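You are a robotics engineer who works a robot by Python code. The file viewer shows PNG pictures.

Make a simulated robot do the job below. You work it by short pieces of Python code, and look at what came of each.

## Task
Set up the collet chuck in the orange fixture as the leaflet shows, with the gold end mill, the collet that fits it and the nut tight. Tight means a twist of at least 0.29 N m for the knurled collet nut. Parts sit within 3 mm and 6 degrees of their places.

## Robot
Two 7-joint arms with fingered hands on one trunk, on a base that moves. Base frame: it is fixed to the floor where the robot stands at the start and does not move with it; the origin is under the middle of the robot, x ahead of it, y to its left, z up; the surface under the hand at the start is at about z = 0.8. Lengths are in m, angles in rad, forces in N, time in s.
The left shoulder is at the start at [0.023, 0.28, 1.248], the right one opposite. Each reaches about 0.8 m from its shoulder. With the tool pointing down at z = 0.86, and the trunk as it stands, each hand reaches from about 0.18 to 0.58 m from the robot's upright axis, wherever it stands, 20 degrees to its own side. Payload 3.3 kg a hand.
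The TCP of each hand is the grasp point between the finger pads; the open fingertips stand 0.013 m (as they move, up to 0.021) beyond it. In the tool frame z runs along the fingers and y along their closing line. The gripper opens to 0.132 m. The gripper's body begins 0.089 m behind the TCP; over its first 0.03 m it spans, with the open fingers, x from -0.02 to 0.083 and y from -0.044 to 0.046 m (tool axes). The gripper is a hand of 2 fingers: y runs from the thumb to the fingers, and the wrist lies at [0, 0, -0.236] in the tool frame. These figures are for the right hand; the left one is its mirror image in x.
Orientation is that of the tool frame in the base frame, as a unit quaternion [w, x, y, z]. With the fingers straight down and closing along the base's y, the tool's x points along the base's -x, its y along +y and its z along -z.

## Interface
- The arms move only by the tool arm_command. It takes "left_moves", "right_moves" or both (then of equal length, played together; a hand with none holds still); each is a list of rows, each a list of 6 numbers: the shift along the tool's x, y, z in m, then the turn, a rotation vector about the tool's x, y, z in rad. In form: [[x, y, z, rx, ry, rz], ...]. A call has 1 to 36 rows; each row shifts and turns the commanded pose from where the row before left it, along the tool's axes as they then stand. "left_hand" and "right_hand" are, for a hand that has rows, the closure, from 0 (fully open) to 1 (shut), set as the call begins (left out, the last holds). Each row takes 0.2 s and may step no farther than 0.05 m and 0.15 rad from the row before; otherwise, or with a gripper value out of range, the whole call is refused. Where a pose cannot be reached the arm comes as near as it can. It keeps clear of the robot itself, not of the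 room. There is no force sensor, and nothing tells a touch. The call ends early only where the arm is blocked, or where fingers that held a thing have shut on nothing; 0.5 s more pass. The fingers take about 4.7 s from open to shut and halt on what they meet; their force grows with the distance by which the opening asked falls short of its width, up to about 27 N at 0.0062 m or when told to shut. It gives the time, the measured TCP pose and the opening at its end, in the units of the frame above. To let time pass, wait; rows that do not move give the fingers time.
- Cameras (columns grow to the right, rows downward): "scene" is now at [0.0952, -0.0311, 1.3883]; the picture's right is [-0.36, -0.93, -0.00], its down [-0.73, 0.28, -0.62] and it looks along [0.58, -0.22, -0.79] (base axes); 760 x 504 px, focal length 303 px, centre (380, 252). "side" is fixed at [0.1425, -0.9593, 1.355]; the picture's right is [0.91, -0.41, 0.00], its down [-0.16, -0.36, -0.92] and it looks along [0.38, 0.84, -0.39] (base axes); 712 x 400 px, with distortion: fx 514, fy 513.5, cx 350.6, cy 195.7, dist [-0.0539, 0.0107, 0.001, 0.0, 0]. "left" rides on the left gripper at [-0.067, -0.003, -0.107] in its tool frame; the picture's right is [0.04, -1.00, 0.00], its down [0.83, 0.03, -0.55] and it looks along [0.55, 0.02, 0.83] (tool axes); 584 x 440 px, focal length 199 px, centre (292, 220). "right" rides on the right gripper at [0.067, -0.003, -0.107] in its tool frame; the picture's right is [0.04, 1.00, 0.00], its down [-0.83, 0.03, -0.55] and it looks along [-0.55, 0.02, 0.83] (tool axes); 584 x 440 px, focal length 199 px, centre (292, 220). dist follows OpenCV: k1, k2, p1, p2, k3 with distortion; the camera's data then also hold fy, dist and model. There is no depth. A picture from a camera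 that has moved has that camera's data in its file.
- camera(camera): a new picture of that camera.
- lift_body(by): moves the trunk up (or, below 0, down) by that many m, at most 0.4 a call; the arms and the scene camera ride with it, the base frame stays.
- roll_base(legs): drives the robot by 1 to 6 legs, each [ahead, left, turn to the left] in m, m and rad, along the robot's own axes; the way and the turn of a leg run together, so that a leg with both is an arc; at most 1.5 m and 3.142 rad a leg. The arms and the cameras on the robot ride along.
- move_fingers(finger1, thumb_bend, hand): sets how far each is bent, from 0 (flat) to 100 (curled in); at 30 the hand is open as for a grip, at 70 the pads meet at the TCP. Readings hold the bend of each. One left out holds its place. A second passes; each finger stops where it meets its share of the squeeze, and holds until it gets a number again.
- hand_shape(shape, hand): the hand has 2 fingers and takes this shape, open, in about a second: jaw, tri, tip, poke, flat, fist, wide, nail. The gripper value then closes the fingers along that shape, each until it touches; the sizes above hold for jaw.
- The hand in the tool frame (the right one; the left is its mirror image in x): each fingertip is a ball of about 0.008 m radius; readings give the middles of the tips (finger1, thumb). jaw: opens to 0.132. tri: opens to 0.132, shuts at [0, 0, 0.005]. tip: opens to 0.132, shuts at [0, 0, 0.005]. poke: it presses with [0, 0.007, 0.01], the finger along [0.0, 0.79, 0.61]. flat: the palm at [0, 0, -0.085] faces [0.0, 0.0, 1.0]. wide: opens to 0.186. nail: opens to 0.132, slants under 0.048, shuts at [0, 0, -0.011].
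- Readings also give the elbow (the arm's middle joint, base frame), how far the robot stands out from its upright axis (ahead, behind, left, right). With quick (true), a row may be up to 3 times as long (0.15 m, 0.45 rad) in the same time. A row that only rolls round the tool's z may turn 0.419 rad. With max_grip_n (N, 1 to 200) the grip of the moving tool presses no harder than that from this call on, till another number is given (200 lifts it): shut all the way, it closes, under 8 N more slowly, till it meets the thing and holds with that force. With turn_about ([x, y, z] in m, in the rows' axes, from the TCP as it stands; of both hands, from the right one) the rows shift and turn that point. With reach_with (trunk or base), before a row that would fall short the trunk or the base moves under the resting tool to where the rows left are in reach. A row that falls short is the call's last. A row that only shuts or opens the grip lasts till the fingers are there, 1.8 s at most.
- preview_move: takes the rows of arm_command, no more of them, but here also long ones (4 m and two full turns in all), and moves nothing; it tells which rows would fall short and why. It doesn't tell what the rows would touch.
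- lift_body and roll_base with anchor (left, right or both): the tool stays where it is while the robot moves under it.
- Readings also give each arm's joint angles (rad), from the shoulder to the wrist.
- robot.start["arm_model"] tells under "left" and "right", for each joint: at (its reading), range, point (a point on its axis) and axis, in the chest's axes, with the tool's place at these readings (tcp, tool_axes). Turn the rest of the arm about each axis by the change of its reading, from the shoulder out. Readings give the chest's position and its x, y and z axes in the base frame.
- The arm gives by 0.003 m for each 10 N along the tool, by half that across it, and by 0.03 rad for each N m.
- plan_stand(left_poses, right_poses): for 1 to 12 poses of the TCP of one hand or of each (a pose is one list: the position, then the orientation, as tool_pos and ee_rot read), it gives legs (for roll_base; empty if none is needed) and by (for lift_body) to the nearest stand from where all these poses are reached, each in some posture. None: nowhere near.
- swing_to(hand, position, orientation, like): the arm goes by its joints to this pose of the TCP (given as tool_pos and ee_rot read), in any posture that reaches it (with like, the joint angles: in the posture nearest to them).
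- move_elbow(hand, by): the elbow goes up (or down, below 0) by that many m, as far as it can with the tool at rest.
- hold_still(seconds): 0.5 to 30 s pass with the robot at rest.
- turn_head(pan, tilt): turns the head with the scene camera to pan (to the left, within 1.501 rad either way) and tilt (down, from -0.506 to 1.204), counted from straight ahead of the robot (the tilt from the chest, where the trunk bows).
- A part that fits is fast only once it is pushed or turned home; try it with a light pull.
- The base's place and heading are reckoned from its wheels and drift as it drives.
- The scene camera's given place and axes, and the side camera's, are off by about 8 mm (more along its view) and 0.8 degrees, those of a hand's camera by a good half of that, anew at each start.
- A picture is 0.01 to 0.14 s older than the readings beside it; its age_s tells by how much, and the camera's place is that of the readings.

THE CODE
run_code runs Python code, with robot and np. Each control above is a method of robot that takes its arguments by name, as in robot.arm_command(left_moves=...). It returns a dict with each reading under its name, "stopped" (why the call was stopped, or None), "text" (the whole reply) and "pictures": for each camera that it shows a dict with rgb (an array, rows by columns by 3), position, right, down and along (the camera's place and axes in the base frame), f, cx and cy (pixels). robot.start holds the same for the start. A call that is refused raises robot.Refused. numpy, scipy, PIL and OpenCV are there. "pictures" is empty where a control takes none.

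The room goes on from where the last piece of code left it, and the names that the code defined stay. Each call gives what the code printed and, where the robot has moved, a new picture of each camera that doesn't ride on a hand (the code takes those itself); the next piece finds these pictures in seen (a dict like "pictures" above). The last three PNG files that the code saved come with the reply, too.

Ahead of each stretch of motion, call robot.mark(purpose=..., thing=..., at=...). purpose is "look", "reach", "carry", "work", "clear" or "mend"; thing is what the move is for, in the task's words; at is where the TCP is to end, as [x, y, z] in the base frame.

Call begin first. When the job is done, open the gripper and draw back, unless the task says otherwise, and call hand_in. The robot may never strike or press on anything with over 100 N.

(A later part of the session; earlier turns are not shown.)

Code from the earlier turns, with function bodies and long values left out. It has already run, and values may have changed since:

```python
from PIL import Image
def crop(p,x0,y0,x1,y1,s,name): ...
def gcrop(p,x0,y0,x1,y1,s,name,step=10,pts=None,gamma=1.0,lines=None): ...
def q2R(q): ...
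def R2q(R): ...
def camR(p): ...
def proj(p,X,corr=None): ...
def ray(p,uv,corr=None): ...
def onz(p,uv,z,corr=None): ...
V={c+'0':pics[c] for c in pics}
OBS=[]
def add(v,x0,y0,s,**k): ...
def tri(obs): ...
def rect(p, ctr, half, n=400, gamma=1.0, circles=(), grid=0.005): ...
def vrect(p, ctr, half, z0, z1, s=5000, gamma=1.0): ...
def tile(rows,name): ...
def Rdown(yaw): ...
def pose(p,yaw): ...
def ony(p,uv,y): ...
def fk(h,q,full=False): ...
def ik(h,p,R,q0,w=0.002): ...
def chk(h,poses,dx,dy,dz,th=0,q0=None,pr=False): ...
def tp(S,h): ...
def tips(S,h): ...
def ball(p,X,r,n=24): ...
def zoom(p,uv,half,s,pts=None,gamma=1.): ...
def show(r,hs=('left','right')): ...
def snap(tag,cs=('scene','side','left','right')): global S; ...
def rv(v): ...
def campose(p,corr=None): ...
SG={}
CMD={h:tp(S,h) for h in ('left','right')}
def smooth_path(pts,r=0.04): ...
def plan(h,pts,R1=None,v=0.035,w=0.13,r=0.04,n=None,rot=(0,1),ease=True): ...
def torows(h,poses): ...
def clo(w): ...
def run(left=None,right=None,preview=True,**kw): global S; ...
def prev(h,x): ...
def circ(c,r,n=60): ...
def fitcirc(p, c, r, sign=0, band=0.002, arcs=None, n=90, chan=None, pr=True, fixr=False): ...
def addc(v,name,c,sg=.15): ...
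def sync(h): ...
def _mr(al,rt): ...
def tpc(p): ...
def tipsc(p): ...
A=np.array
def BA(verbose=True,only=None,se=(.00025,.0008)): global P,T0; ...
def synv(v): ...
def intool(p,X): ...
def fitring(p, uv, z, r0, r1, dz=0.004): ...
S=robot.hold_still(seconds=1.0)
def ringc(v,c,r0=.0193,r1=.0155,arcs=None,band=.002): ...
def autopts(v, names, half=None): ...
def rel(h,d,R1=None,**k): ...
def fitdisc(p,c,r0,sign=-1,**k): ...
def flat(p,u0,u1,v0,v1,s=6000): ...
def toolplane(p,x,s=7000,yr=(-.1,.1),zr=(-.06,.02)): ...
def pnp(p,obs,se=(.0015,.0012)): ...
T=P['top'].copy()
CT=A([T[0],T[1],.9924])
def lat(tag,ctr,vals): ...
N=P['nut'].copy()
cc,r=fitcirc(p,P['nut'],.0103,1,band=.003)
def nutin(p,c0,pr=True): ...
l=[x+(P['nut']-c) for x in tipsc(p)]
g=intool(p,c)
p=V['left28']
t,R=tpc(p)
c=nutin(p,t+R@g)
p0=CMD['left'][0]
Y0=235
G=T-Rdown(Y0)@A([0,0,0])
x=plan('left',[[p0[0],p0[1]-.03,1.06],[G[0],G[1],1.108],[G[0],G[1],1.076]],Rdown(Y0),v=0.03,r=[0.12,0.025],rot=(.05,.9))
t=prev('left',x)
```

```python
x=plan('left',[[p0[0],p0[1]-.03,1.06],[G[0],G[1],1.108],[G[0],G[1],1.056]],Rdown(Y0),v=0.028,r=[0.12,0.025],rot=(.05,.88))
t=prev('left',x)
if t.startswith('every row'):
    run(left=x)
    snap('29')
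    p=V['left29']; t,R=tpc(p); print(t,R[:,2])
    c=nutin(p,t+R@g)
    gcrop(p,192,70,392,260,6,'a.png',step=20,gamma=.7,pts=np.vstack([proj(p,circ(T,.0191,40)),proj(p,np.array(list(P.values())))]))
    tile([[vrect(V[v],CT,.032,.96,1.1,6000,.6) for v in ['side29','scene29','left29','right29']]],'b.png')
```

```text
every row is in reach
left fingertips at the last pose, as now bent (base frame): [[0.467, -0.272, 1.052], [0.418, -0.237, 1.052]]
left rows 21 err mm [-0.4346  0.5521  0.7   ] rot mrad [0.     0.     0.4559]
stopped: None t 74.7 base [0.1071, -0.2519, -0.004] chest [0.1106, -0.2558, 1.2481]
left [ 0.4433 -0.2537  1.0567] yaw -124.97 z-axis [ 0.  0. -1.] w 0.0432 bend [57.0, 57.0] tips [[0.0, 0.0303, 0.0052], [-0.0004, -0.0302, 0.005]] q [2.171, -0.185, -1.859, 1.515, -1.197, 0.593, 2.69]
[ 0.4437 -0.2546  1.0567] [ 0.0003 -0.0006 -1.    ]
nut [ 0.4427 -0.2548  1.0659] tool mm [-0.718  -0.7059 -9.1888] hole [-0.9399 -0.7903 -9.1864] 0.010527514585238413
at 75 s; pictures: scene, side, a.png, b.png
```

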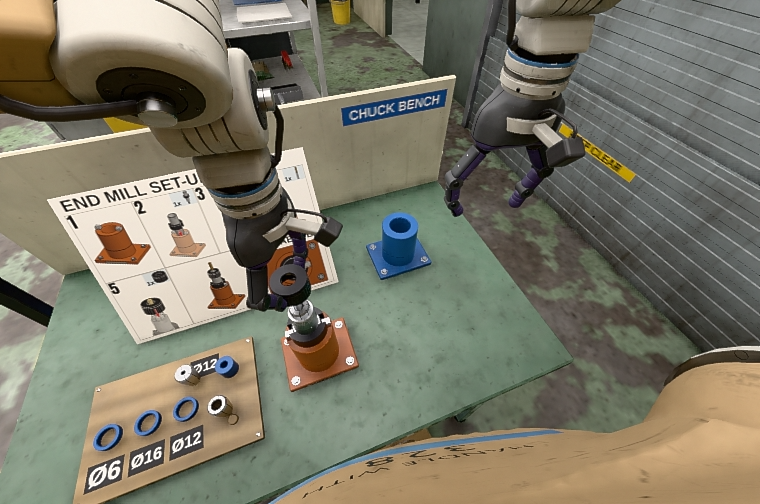

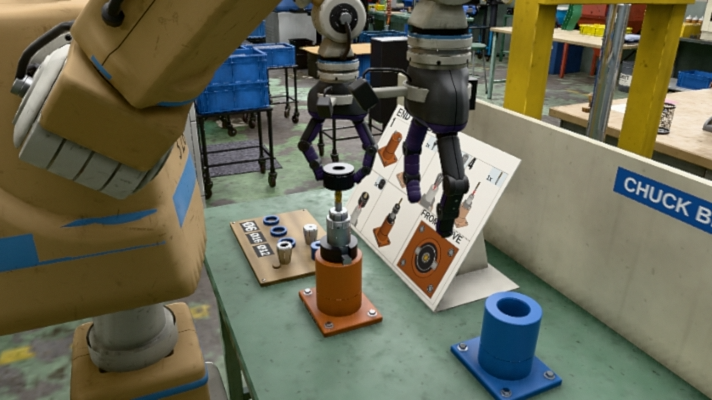

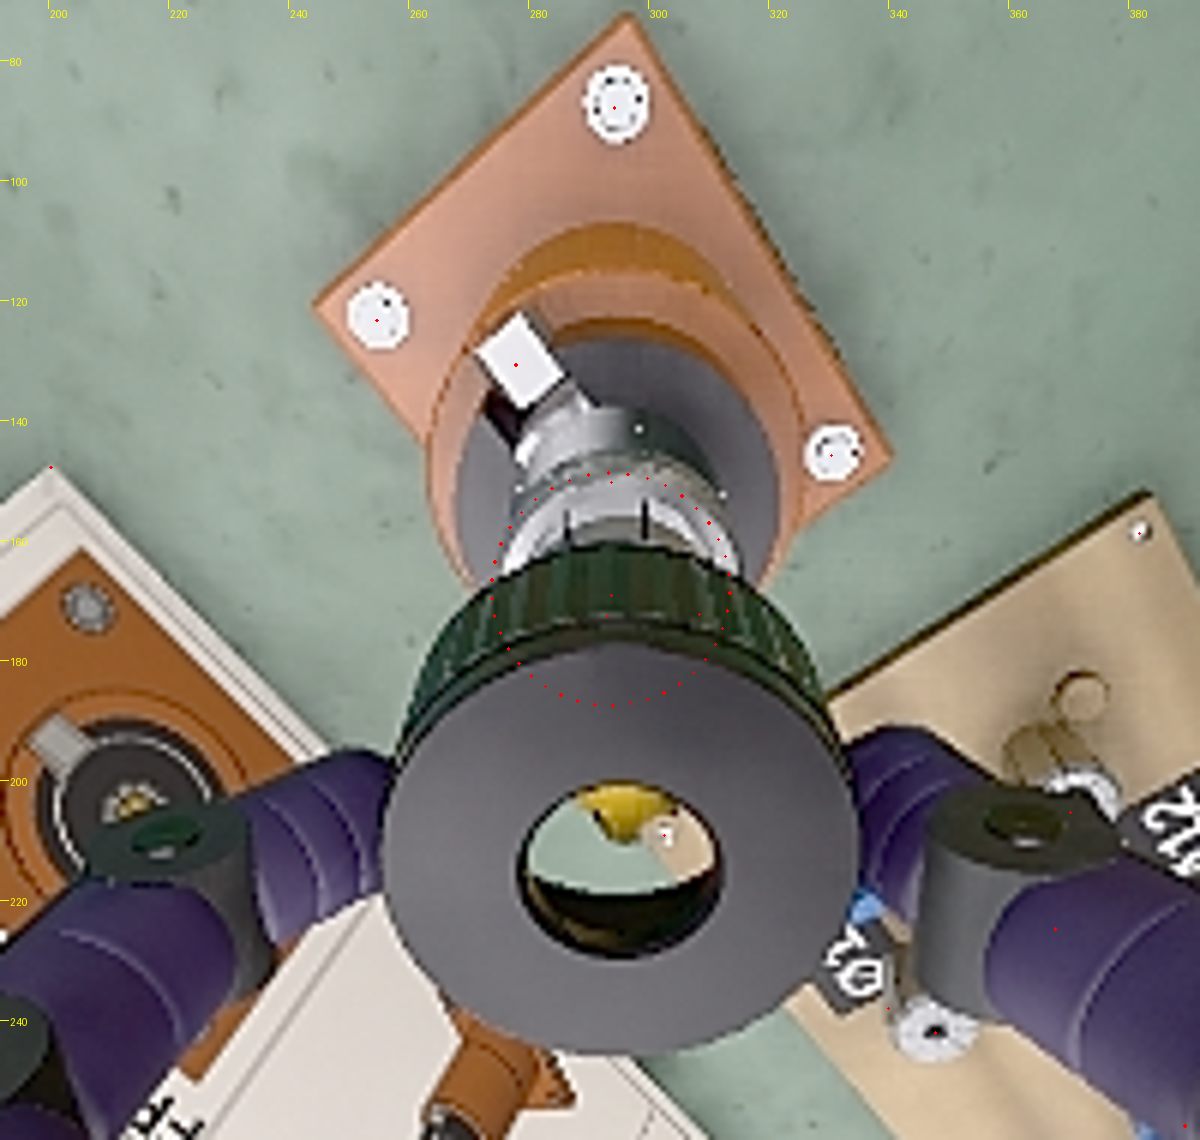

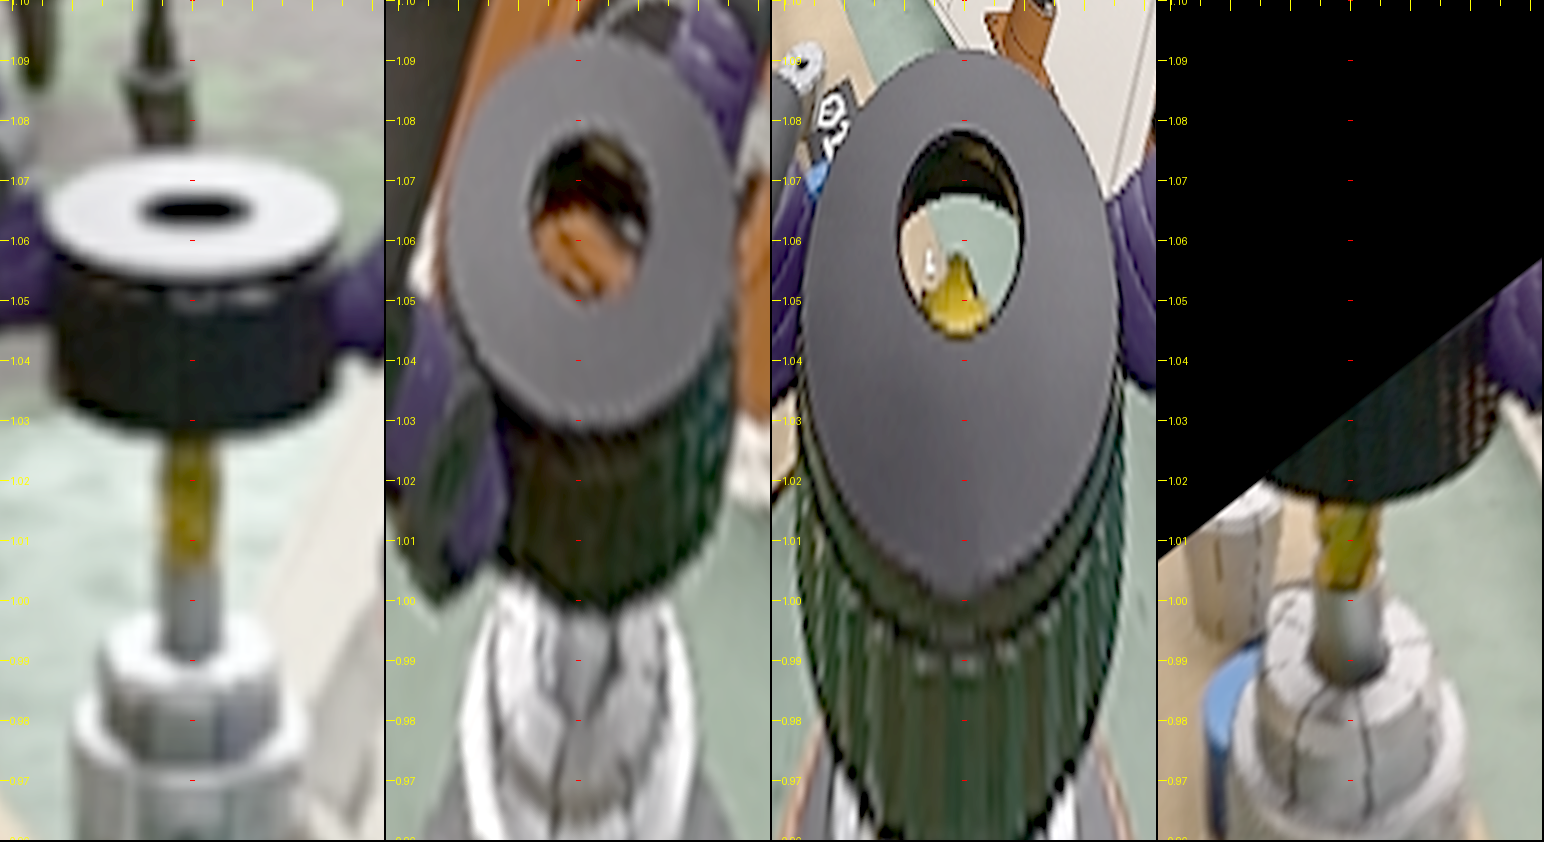

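```python
add('left29',192,70,6,fNR=(616,103),fFR=(379,316),fNL=(834,452),kR=(520,360),sNR=(1140,531),c6=(935,1031),sFR=(662,833))
pnp(p,[(P[n],uv,.25) for v,n,uv in OBS if v=='left29']); c=nutin(p,c+p['e'][:3]); print(c-T)
p0,R0=CMD['left']
run(left=plan('left',[p0+[.0003,.0017,-.008],p0+[.0003,.0017,-.052]],v=0.011,r=.004))
snap('30')
p=V['left30']; t,R=tpc(p); print(t,R[:,2])
c=nutin(p,t+R@g)
gcrop(p,192,70,392,270,6,'a.png',step=20,gamma=.7,pts=np.vstack([proj(p,circ(P['bore'],.04,40)),proj(p,np.array(list(P.values())))]))
tile([[vrect(V[v],CT,.032,.92,1.06,6000,.6) for v in ['side30','scene30','left30','right30']]],'b.png')
```

```text
pnp e [0.8872 0.3534 0.3186 0.5214 0.2203 1.3684] res [ 0.4  0.5 -0.4  0.3 -0.8  0.1 -1.2 -0.3  0.3 -0.1  0.4 -0.4  2.2 -0.1]
nut [ 0.4436 -0.2544  1.0662] tool mm [-0.7361 -0.7079 -9.2098] hole [-0.9545 -0.7851 -9.2043] 0.010527640521145737
[-0.0002 -0.0002  0.0858]
left rows 7 err mm [-0.8346 -0.5479  2.4   ] rot mrad [ 4.4731  0.073  -1.3185]
stopped: None t 76.4 base [0.1071, -0.2519, -0.004] chest [0.1107, -0.2558, 1.2481]
left [ 0.4432 -0.2531  1.0064] yaw -125.08 z-axis [-0.0001  0.0045 -1.    ] w 0.0432 bend [57.0, 57.0] tips [[0.0, 0.0303, 0.0052], [-0.0004, -0.0302, 0.005]] q [2.049, -0.194, -1.902, 1.543, -1.157, 0.463, 2.719]
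[ 0.444  -0.2533  1.0061] [-0.0011  0.0026 -1.    ]
nut [ 0.443  -0.2534  1.0151] tool mm [-0.6699 -0.7536 -9.0105] hole [-0.6966 -0.7946 -9.008 ] 0.01051731266475668
at 76 s; pictures: scene, side, a.png, b.png
```

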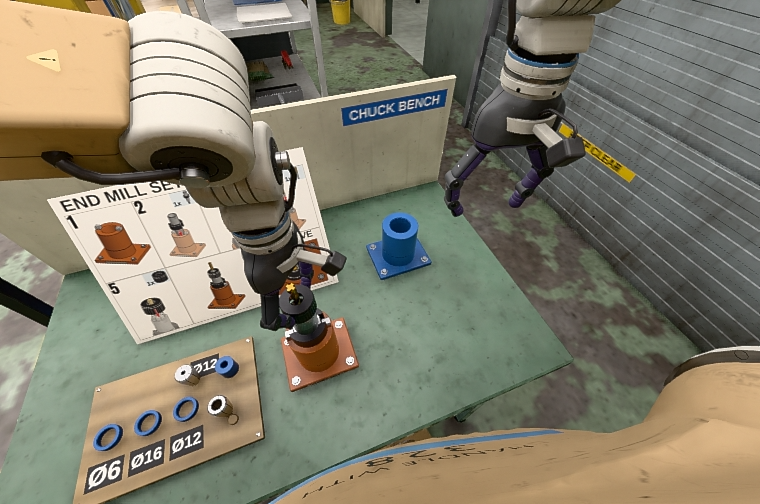

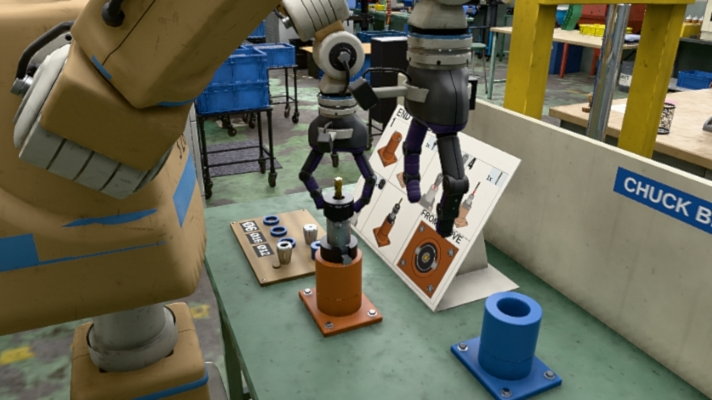

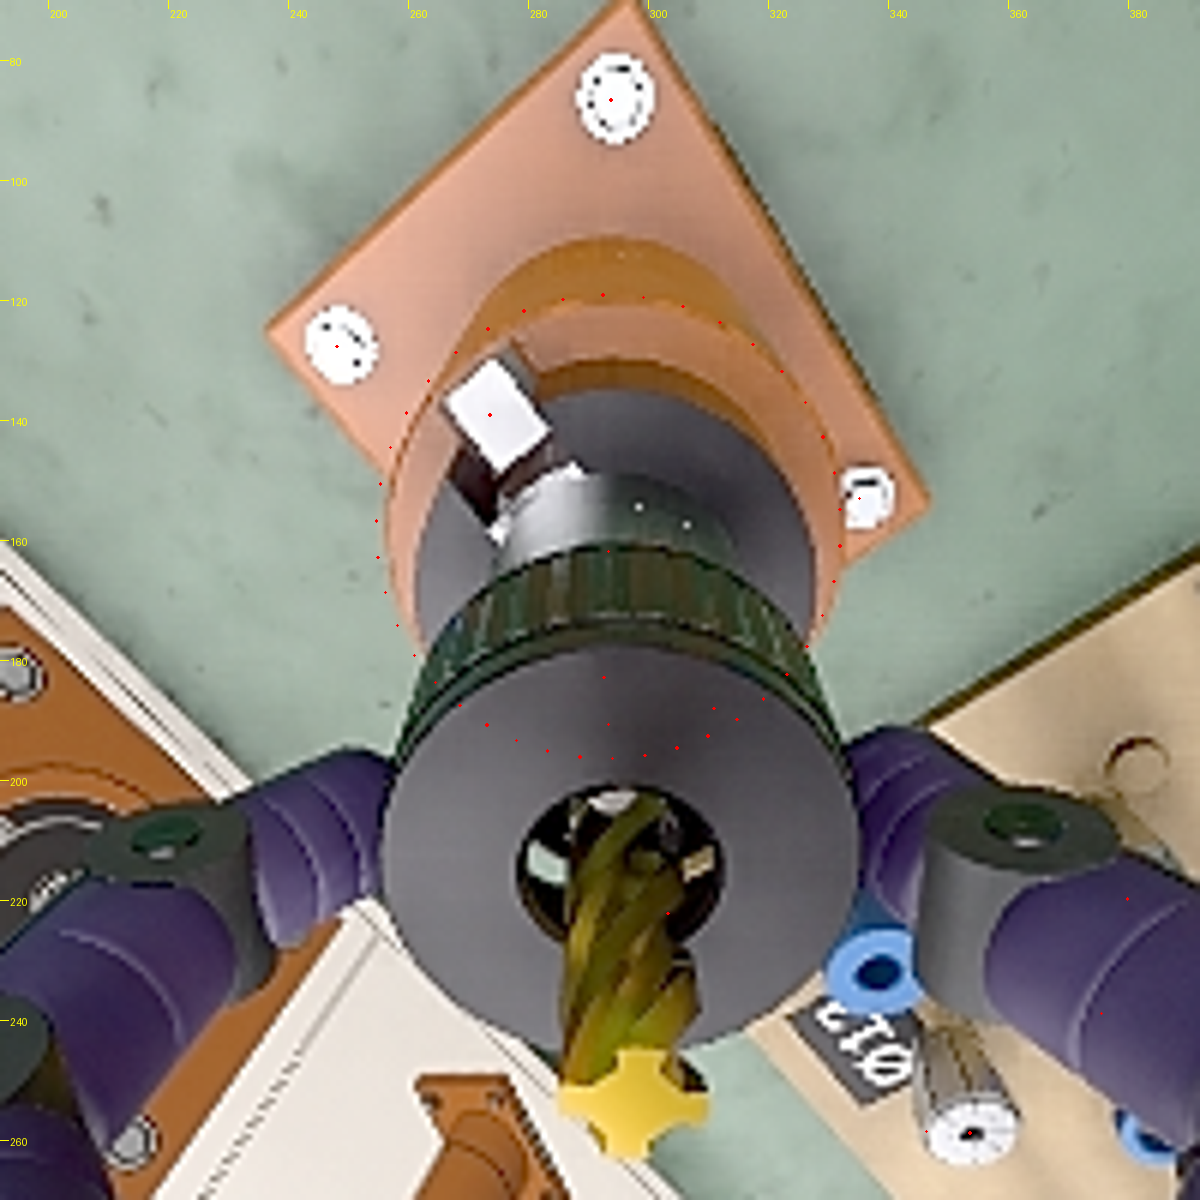

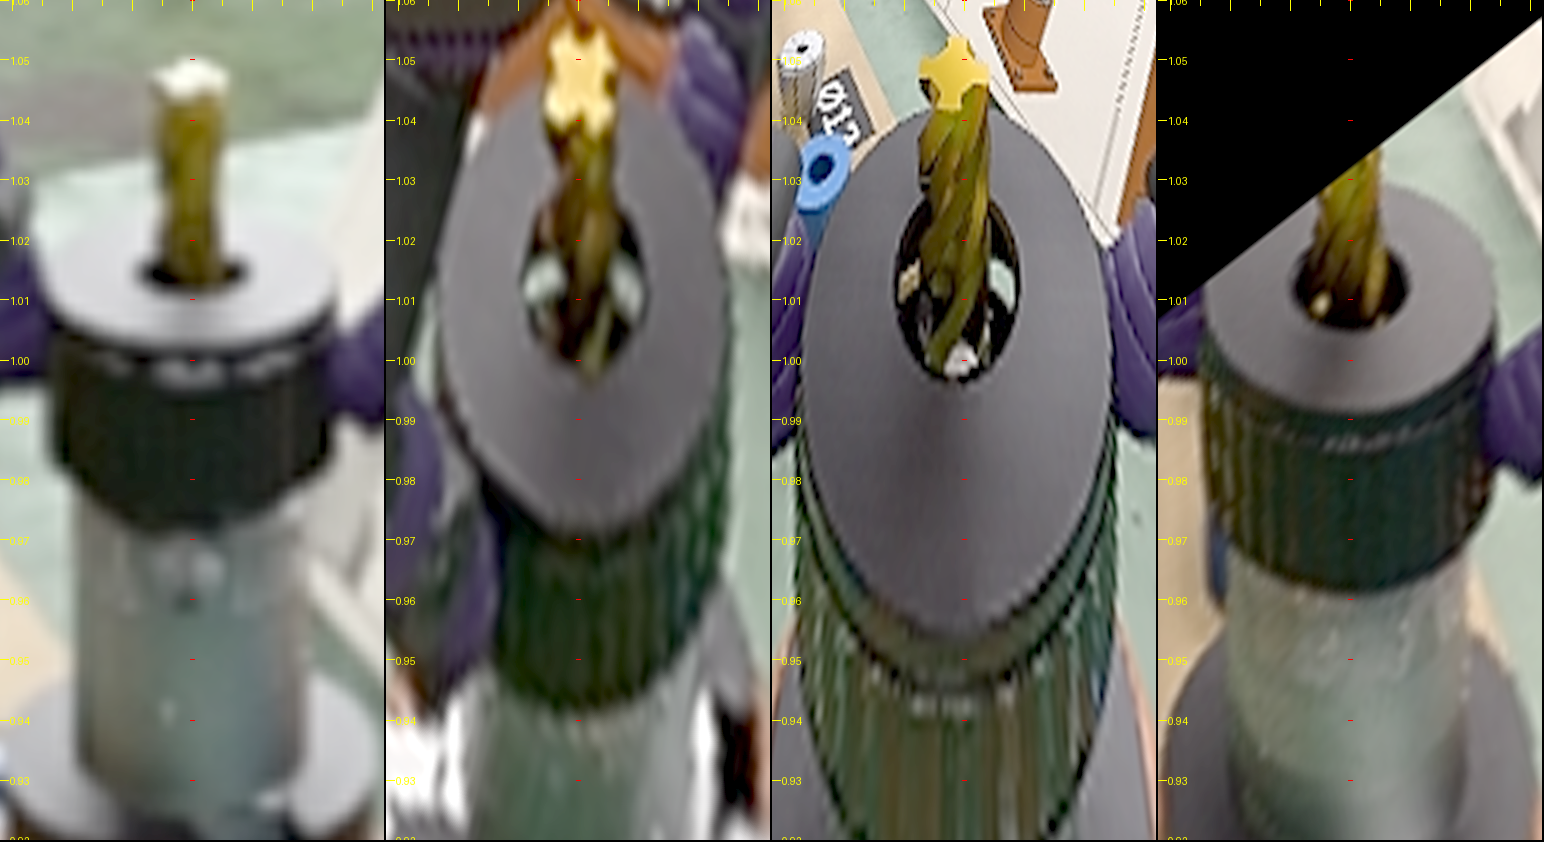

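```python
add('left30',192,70,6,fNR=(616,98),fFR=(341,345),kR=(497,413),c6=(972,1132))
pnp(p,[(P[n],uv,.25) for v,n,uv in OBS if v=='left30']); c=nutin(p,c+p['e'][:3]); print(c-T)
p0,R0=CMD['left']
run(left=[(p0+[-.0001,.0005,-z],R0) for z in (.0015,.0035,.005,.0065,.008)])
snap('31')
p=V['left31']; t,R=tpc(p); print(t,R[:,2])
c=nutin(p,t+R@g)
tile([[zoom(V[v],(296,195),75,5,gamma=.7) for v in ['left30','left31']]],'a.png')
tile([[vrect(V[v],CT,.032,.92,1.06,6000,.6) for v in ['side31','scene31','left31','right31']]],'b.png')
```

```text
pnp e [ 0.9554 -0.4037  0.242   0.1771 -0.0268  0.4166] res [-0.2  0.3  0.2 -0.1 -0.3 -0.   0.5 -0. ]
nut [ 0.4439 -0.2538  1.0153] tool mm [-0.6575 -0.754  -8.9981] hole [-0.6928 -0.7931 -9.0005] 0.010518247372503979
[0.0002 0.0004 0.0349]
left rows 5 err mm [-0.6346  0.2521  2.4   ] rot mrad [ 0.      0.     -1.3185]
stopped: None t 77.7 base [0.1071, -0.2519, -0.004] chest [0.1107, -0.2559, 1.2481]
left [ 0.4433 -0.2518  0.9984] yaw -125.08 z-axis [ 0.  0. -1.] w 0.0432 bend [57.0, 57.0] tips [[0.0, 0.0303, 0.0052], [-0.0004, -0.0302, 0.005]] q [2.03, -0.188, -1.908, 1.557, -1.15, 0.438, 2.726]
[ 0.4436 -0.2522  0.9982] [ 0.0004 -0.0006 -1.    ]
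nut [ 0.4428 -0.2521  1.0069] tool mm [-0.3641 -0.6874 -8.7161] hole [-0.3543 -0.7725 -8.7179] 0.010531576677227567
at 78 s; pictures: scene, side, a.png, b.png
```

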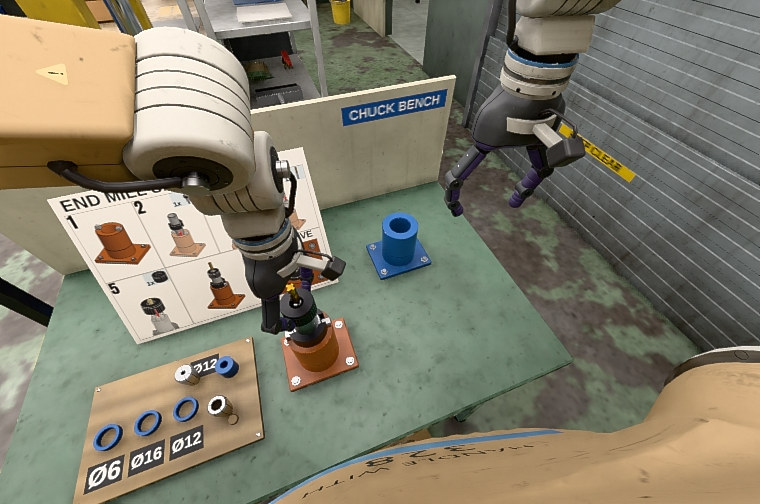

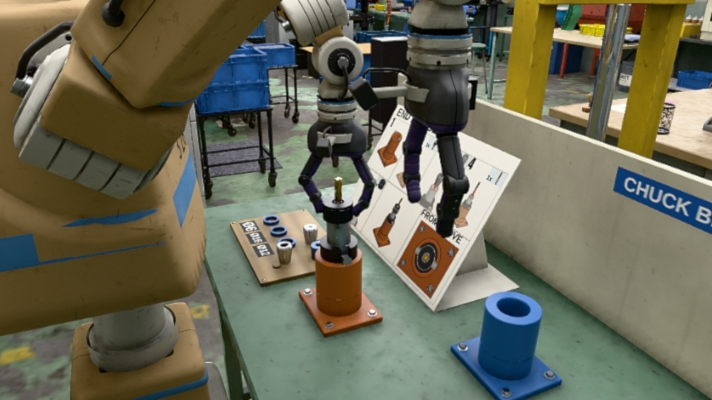

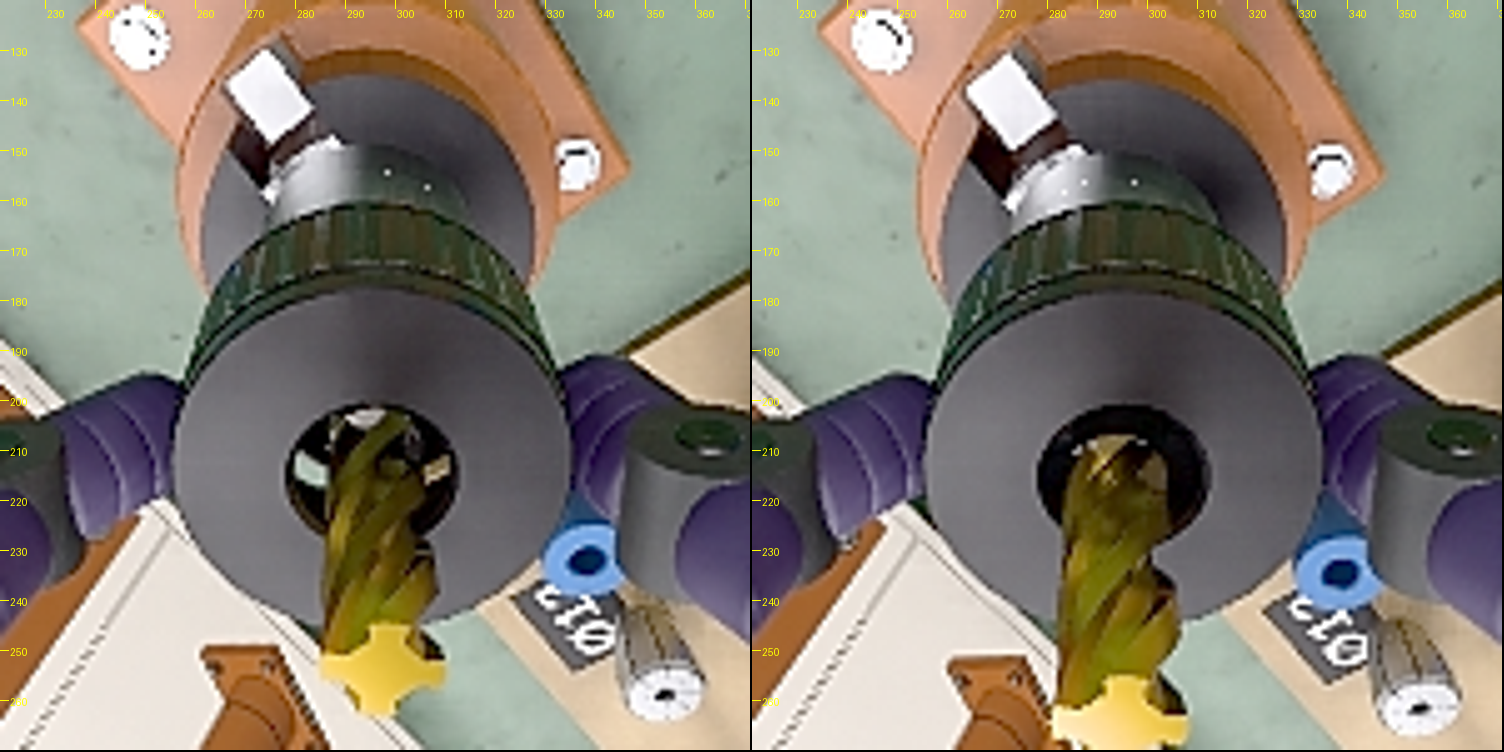

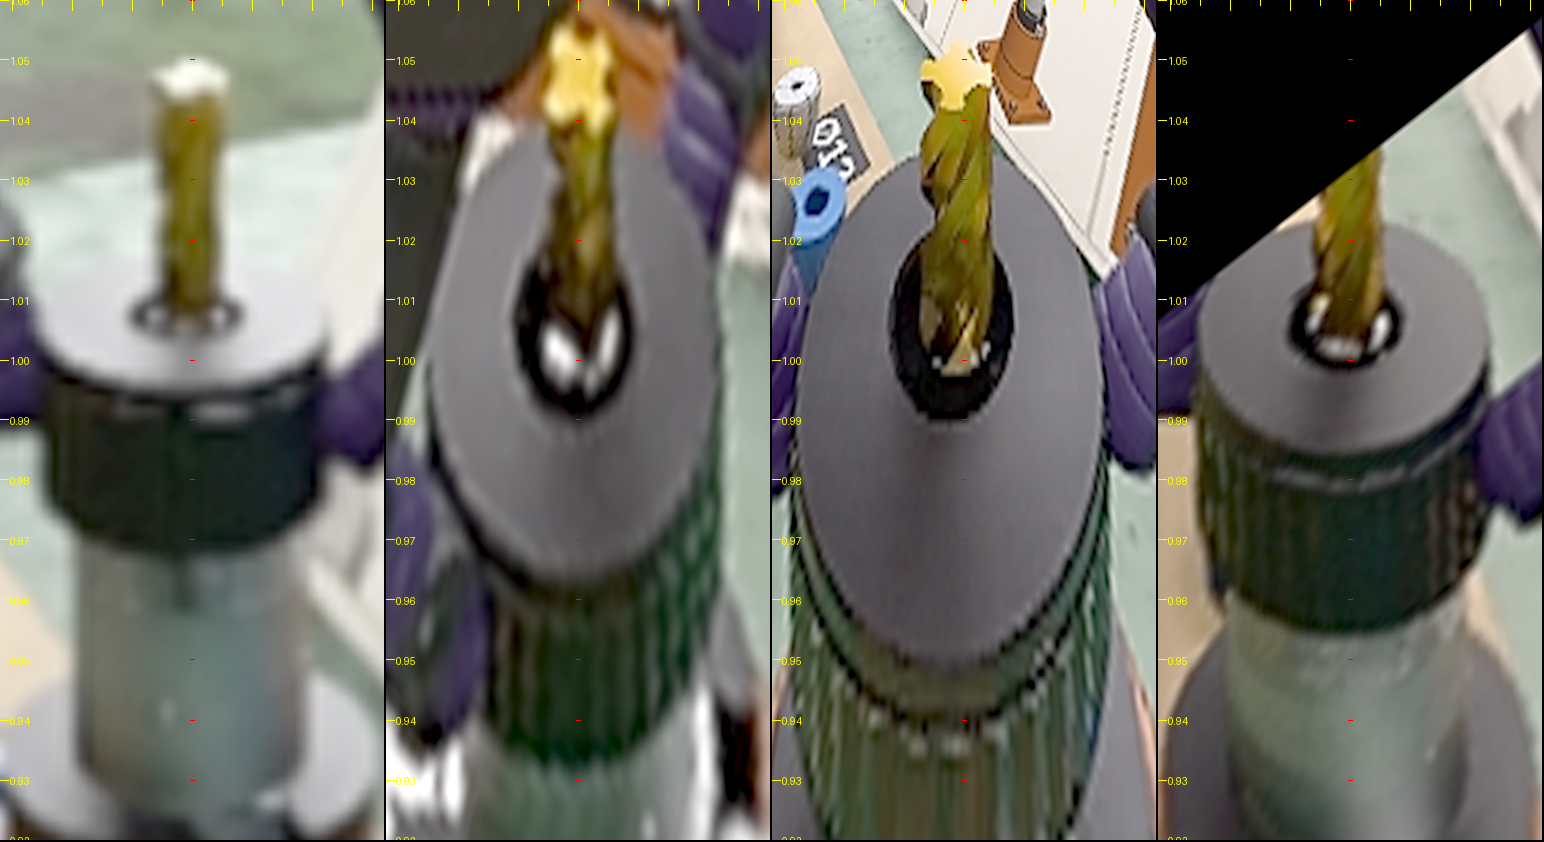

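```python
def nutz(tag,z0,pr=True):
    out=[]
    for cam in ('side','right','scene'):
        q=V[cam+tag]; C,_=campose(q); d=(T-C)[:2]; L=np.linalg.norm(d); d/=L; a=np.degrees(np.arctan2(-d[1],-d[0])); z=z0
        for b in ((.008,.003,.002) if cam=='side' else (.003,.0015,.001)):
            c,r=fitcirc(q,[T[0],T[1],z],.0241,-1,band=b,arcs=[(a-50,a+50)],pr=False,fixr=True,n=180)
            o=c[:2]-T[:2]; z=z+(o@d)*(C[2]-z)/(L-.024)
        out+=[z,o@[d[1],-d[0]]*1e3]; z0=out[0]
    if pr: print('nut top z / lateral mm (side,right,scene):',np.round(out,4))
    return out
nutz('30',1.0147);nutz('31',1.0075)
p0,R0=CMD['left']
run(left=[(p0+[.0004,-.0005,-z],R0) for z in (.001,.0025,.004,.0055)])
snap('32')
p=V['left32']; t,R=tpc(p); print(t,R[:,2])
c=nutin(p,t+R@g); nutz('32',c[2])
tile([[zoom(V[v],(296,205),75,5,gamma=.7) for v in ['left31','left32']]],'a.png')
tile([[vrect(V[v],CT,.032,.92,1.06,6000,.6) for v in ['side32','scene32','left32','right32']]],'b.png')
```

```text
nut top z / lateral mm (side,right,scene): [ 1.0137  0.0974  1.0122 -0.1725  1.0139  1.009 ]
nut top z / lateral mm (side,right,scene): [ 1.0067 -1.228   1.006  -1.3796  1.0063 -0.5751]
left rows 4 err mm [-0.8346  0.1521  3.    ] rot mrad [ 0.      0.     -1.3185]
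stopped: None t 78.8 base [0.1071, -0.2519, -0.004] chest [0.1104, -0.2559, 1.2481]
left [ 0.4435 -0.2524  0.9935] yaw -125.08 z-axis [ 0.  0. -1.] w 0.0432 bend [57.0, 57.0] tips [[0.0, 0.0303, 0.0052], [0.0002, -0.0288, 0.0048]] q [2.019, -0.194, -1.915, 1.55, -1.147, 0.431, 2.723]
[ 0.4437 -0.2524  0.9935] [ 0.0006 -0.0004 -1.    ]
nut [ 0.443  -0.2523  1.0025] tool mm [-0.3434 -0.6596 -9.018 ] hole [-0.4007 -0.7076 -9.0215] 0.010527791043544338
nut top z / lateral mm (side,right,scene): [ 1.0027 -0.2112  1.0015 -0.4167  1.0031  0.1858]
at 79 s; pictures: scene, side, a.png, b.png
```

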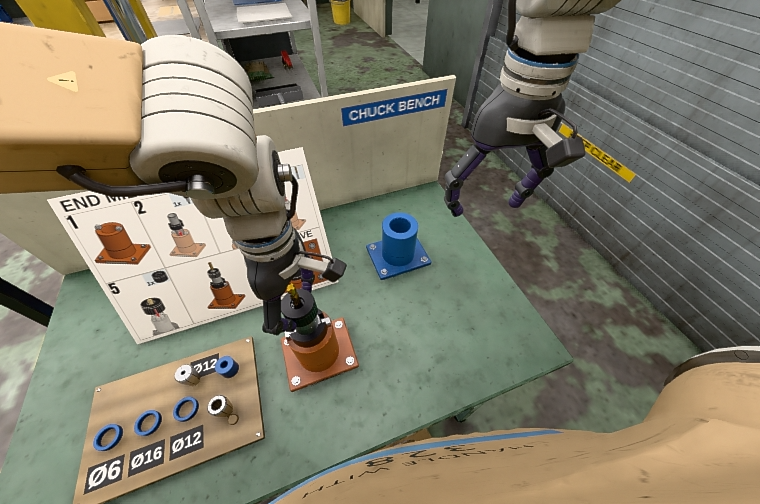

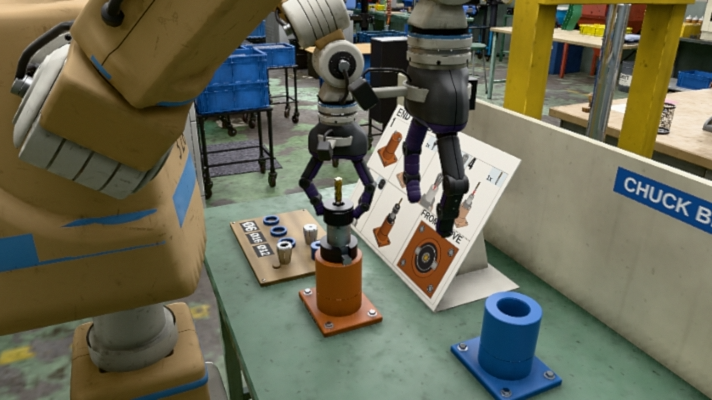

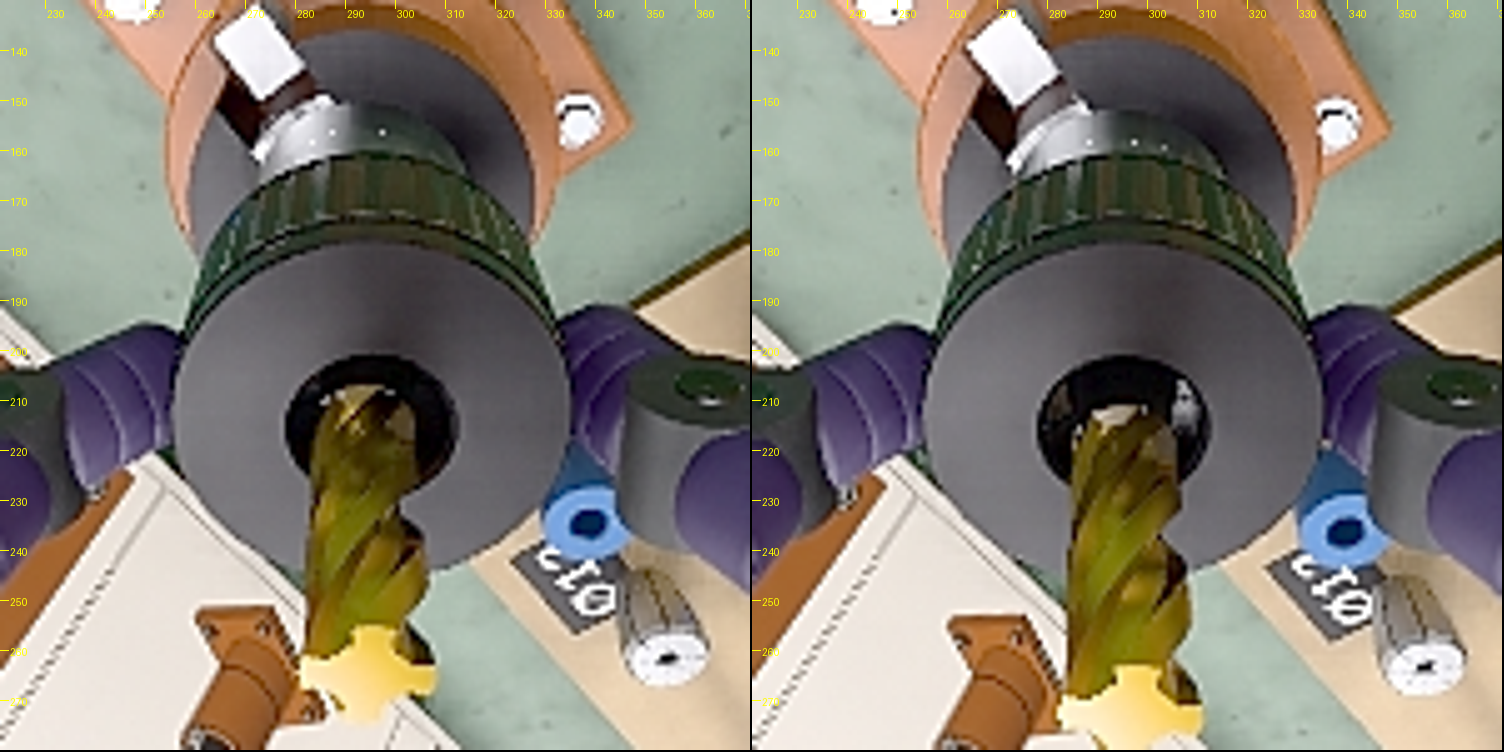

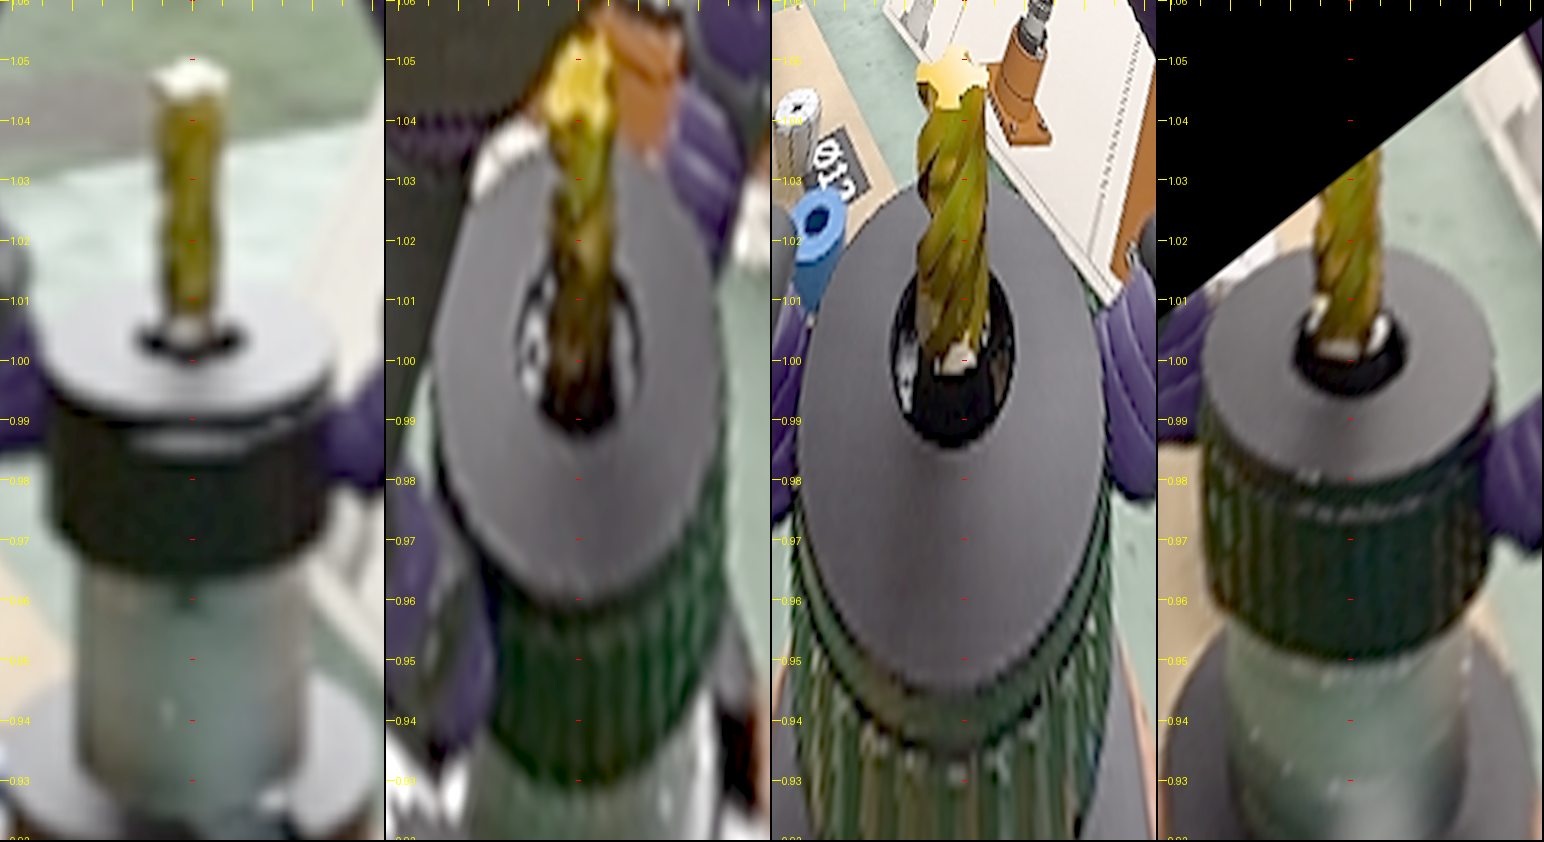

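```python
AX=A([0.4444,-0.2528]); YAW=235.
robot.mark(purpose='work',thing='knurled collet nut: screw it on',at=[float(T[0]),float(T[1]),0.988])
def yawc(p):
    R=tpc(p)[1]; return np.degrees(np.arctan2(-R[0,1],R[1,1]))
def report(tag,prevtag):
    global p,c,g
    snap(tag); p=V['left'+tag]; t,R=tpc(p)
    print('tcp',t,'cmd',CMD['left'][0],'z',R[:,2],'yaw lag mrad %.1f'%(np.radians((yawc(p)-YAW+180)%360-180)*1e3))
    c=nutin(p,t+R@g); g=intool(p,c); nutz(tag,c[2])
    tile([[zoom(V['left'+v],(296,205),75,5,gamma=.6) for v in [prevtag,tag]]],'a.png')
    tile([[vrect(V[v+tag],CT,.032,.92,1.06,6000,.6) for v in ['side','scene','left','right']]],'b.png')
g=intool(p,c)
z=CMD['left'][0][2]; n=12
x=[(A([AX[0],AX[1],z-.0015*min(1,(k+1)/3)-.0007*(k+1)/n]),Rdown(YAW-90*(k+1)/n)) for k in range(n)]
YAW-=90
run(left=x); report('33','32')
```

```text
left rows 12 err mm [-0.3  0.2  5.4] rot mrad [-2.5095 -1.3063  3.4248]
stopped: None t 81.6 base [0.1071, -0.2519, -0.004] chest [0.1097, -0.2553, 1.2473]
left [ 0.4441 -0.2526  0.9937] yaw 145.20 z-axis [ 0.0013 -0.0025 -1.    ] w 0.0436 bend [57.0, 57.0] tips [[0.0, 0.0303, 0.0052], [-0.0003, -0.029, 0.0042]] q [2.138, -0.234, -2.073, 1.59, -0.915, 0.52, 1.255]
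tcp [ 0.4425 -0.2529  0.993 ] cmd [ 0.4444 -0.2528  0.9883] z [ 0.0004 -0.0027 -1.    ] yaw lag mrad 0.4
nut [ 0.4424 -0.2523  1.0033] tool mm [ -0.3782  -0.4655 -10.2971] hole [ -0.5125  -0.4016 -10.2922] 0.010482065697802138
nut top z / lateral mm (side,right,scene): [ 1.0016 -2.0663  1.0007 -0.8957  1.0024 -0.1097]
at 82 s; pictures: scene, side, a.png, b.png
```

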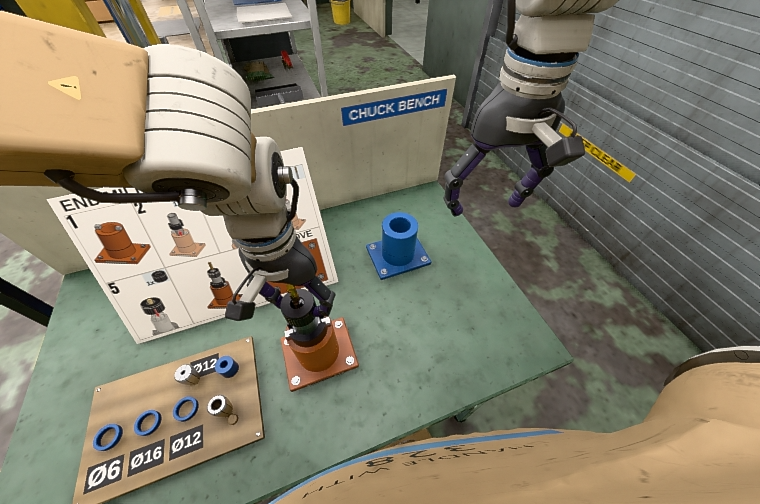

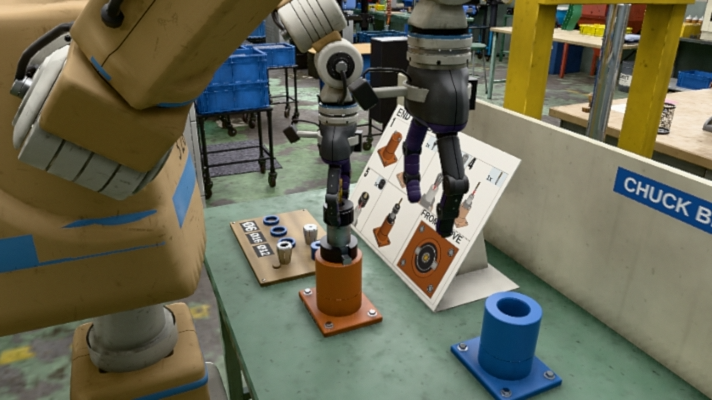

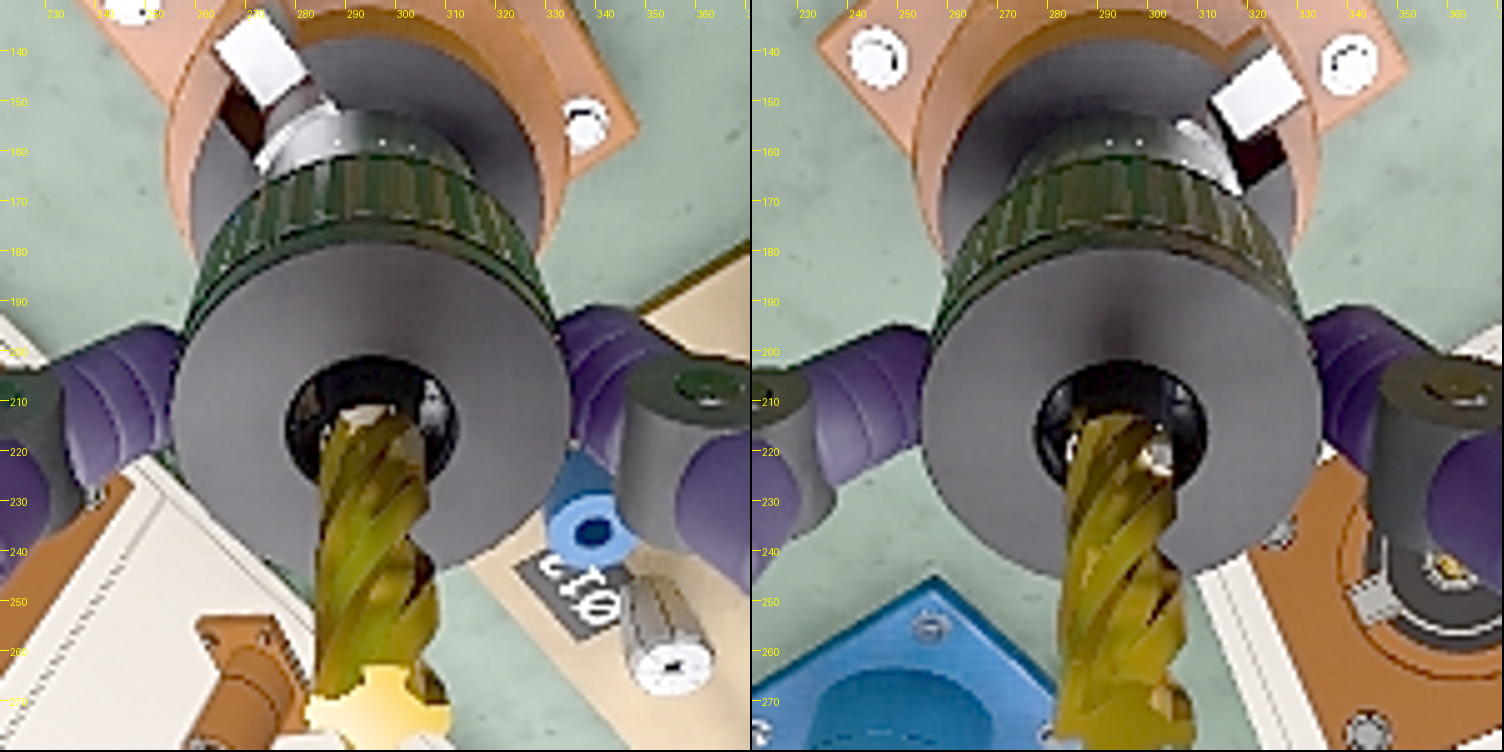

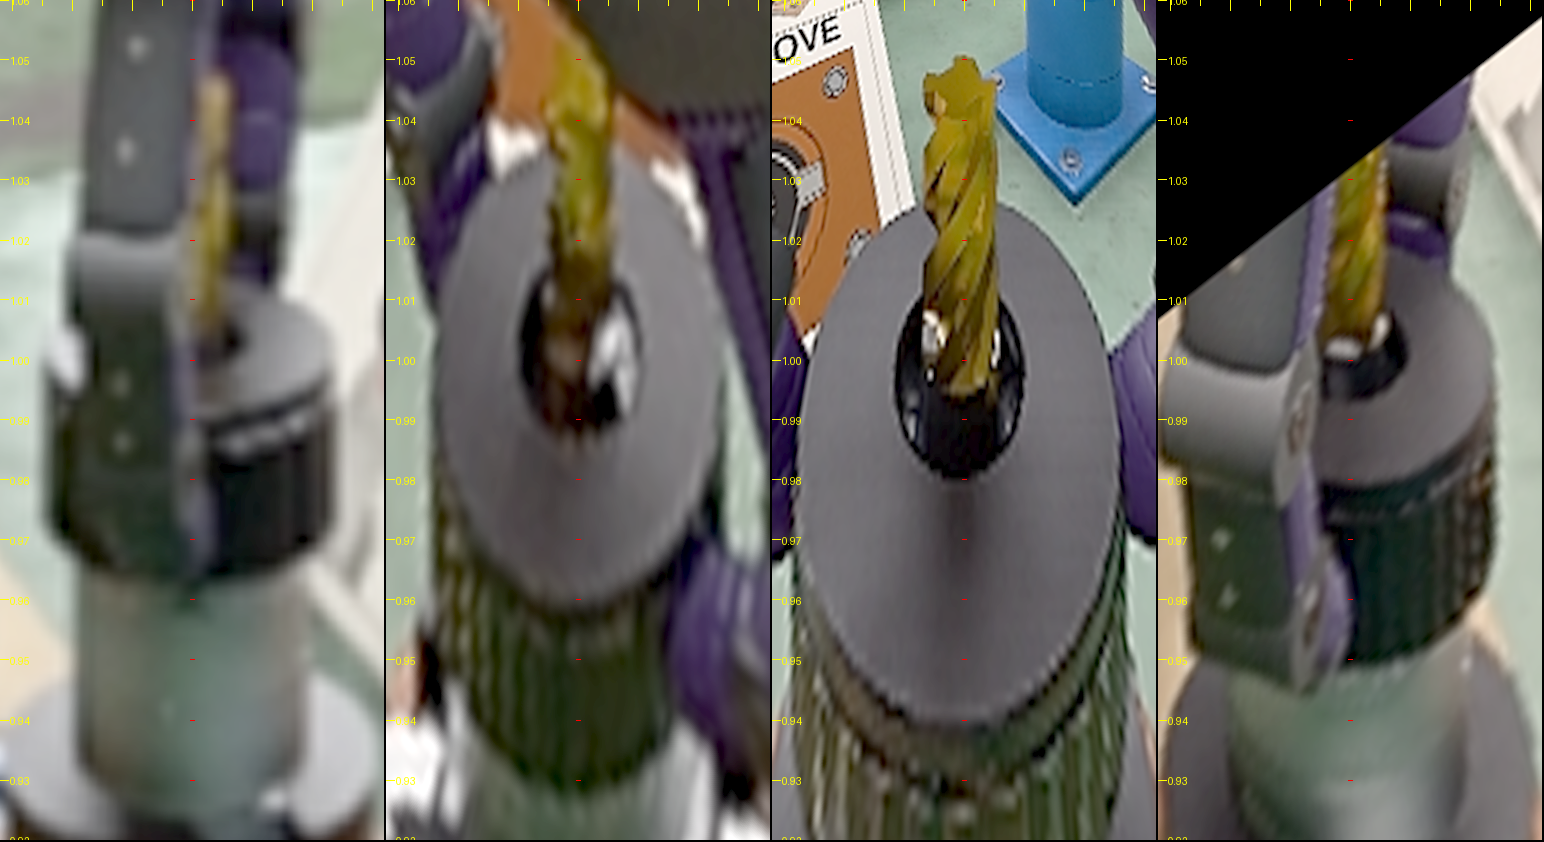

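```python
def roll(deg,step=0.24,**kw):
    global YAW,S
    n=1
    def prof(n):
        k=np.arange(n); return np.minimum(1,np.minimum((k+1)/2.,(n-k)/2.))
    while prof(n).sum()*step<abs(np.radians(deg)): n+=1
    a=prof(n)/prof(n).sum()*np.radians(deg)
    rows=[[0,0,0,0,0,float(b)] for b in a]   # + about the tool's z = clockwise from above
    S=robot.arm_command(left_moves=rows,**kw)
    YAW-=deg; CMD['left']=(CMD['left'][0],Rdown(YAW)); show(S,['left'])
    if S['stopped']: print(S['text'])
roll(222); report('34','33')
```

```text
stopped: None t 85.6 base [0.1071, -0.2519, -0.004] chest [0.1103, -0.256, 1.2487]
left [ 0.4425 -0.252   0.9925] yaw -76.93 z-axis [ 0.0022  0.0059 -1.    ] w 0.0429 bend [57.0, 57.0] tips [[0.0001, 0.0287, 0.006], [-0.0005, -0.0296, 0.0035]] q [2.159, -0.248, -2.103, 1.604, -0.871, 0.529, -2.592]
tcp [ 0.444  -0.2516  0.992 ] cmd [ 0.4444 -0.2528  0.9883] z [ 0.0035  0.0044 -1.    ] yaw lag mrad -1.1
nut [ 0.4431 -0.2525  1.002 ] tool mm [-0.597  -1.005  -9.9162] hole [-0.5373 -0.9152 -9.9349] 0.010512430779454936
nut top z / lateral mm (side,right,scene): [ 1.0014 -0.2725  1.0001 -0.2966  1.0023  0.4051]
at 86 s; pictures: scene, side, a.png, b.png
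```

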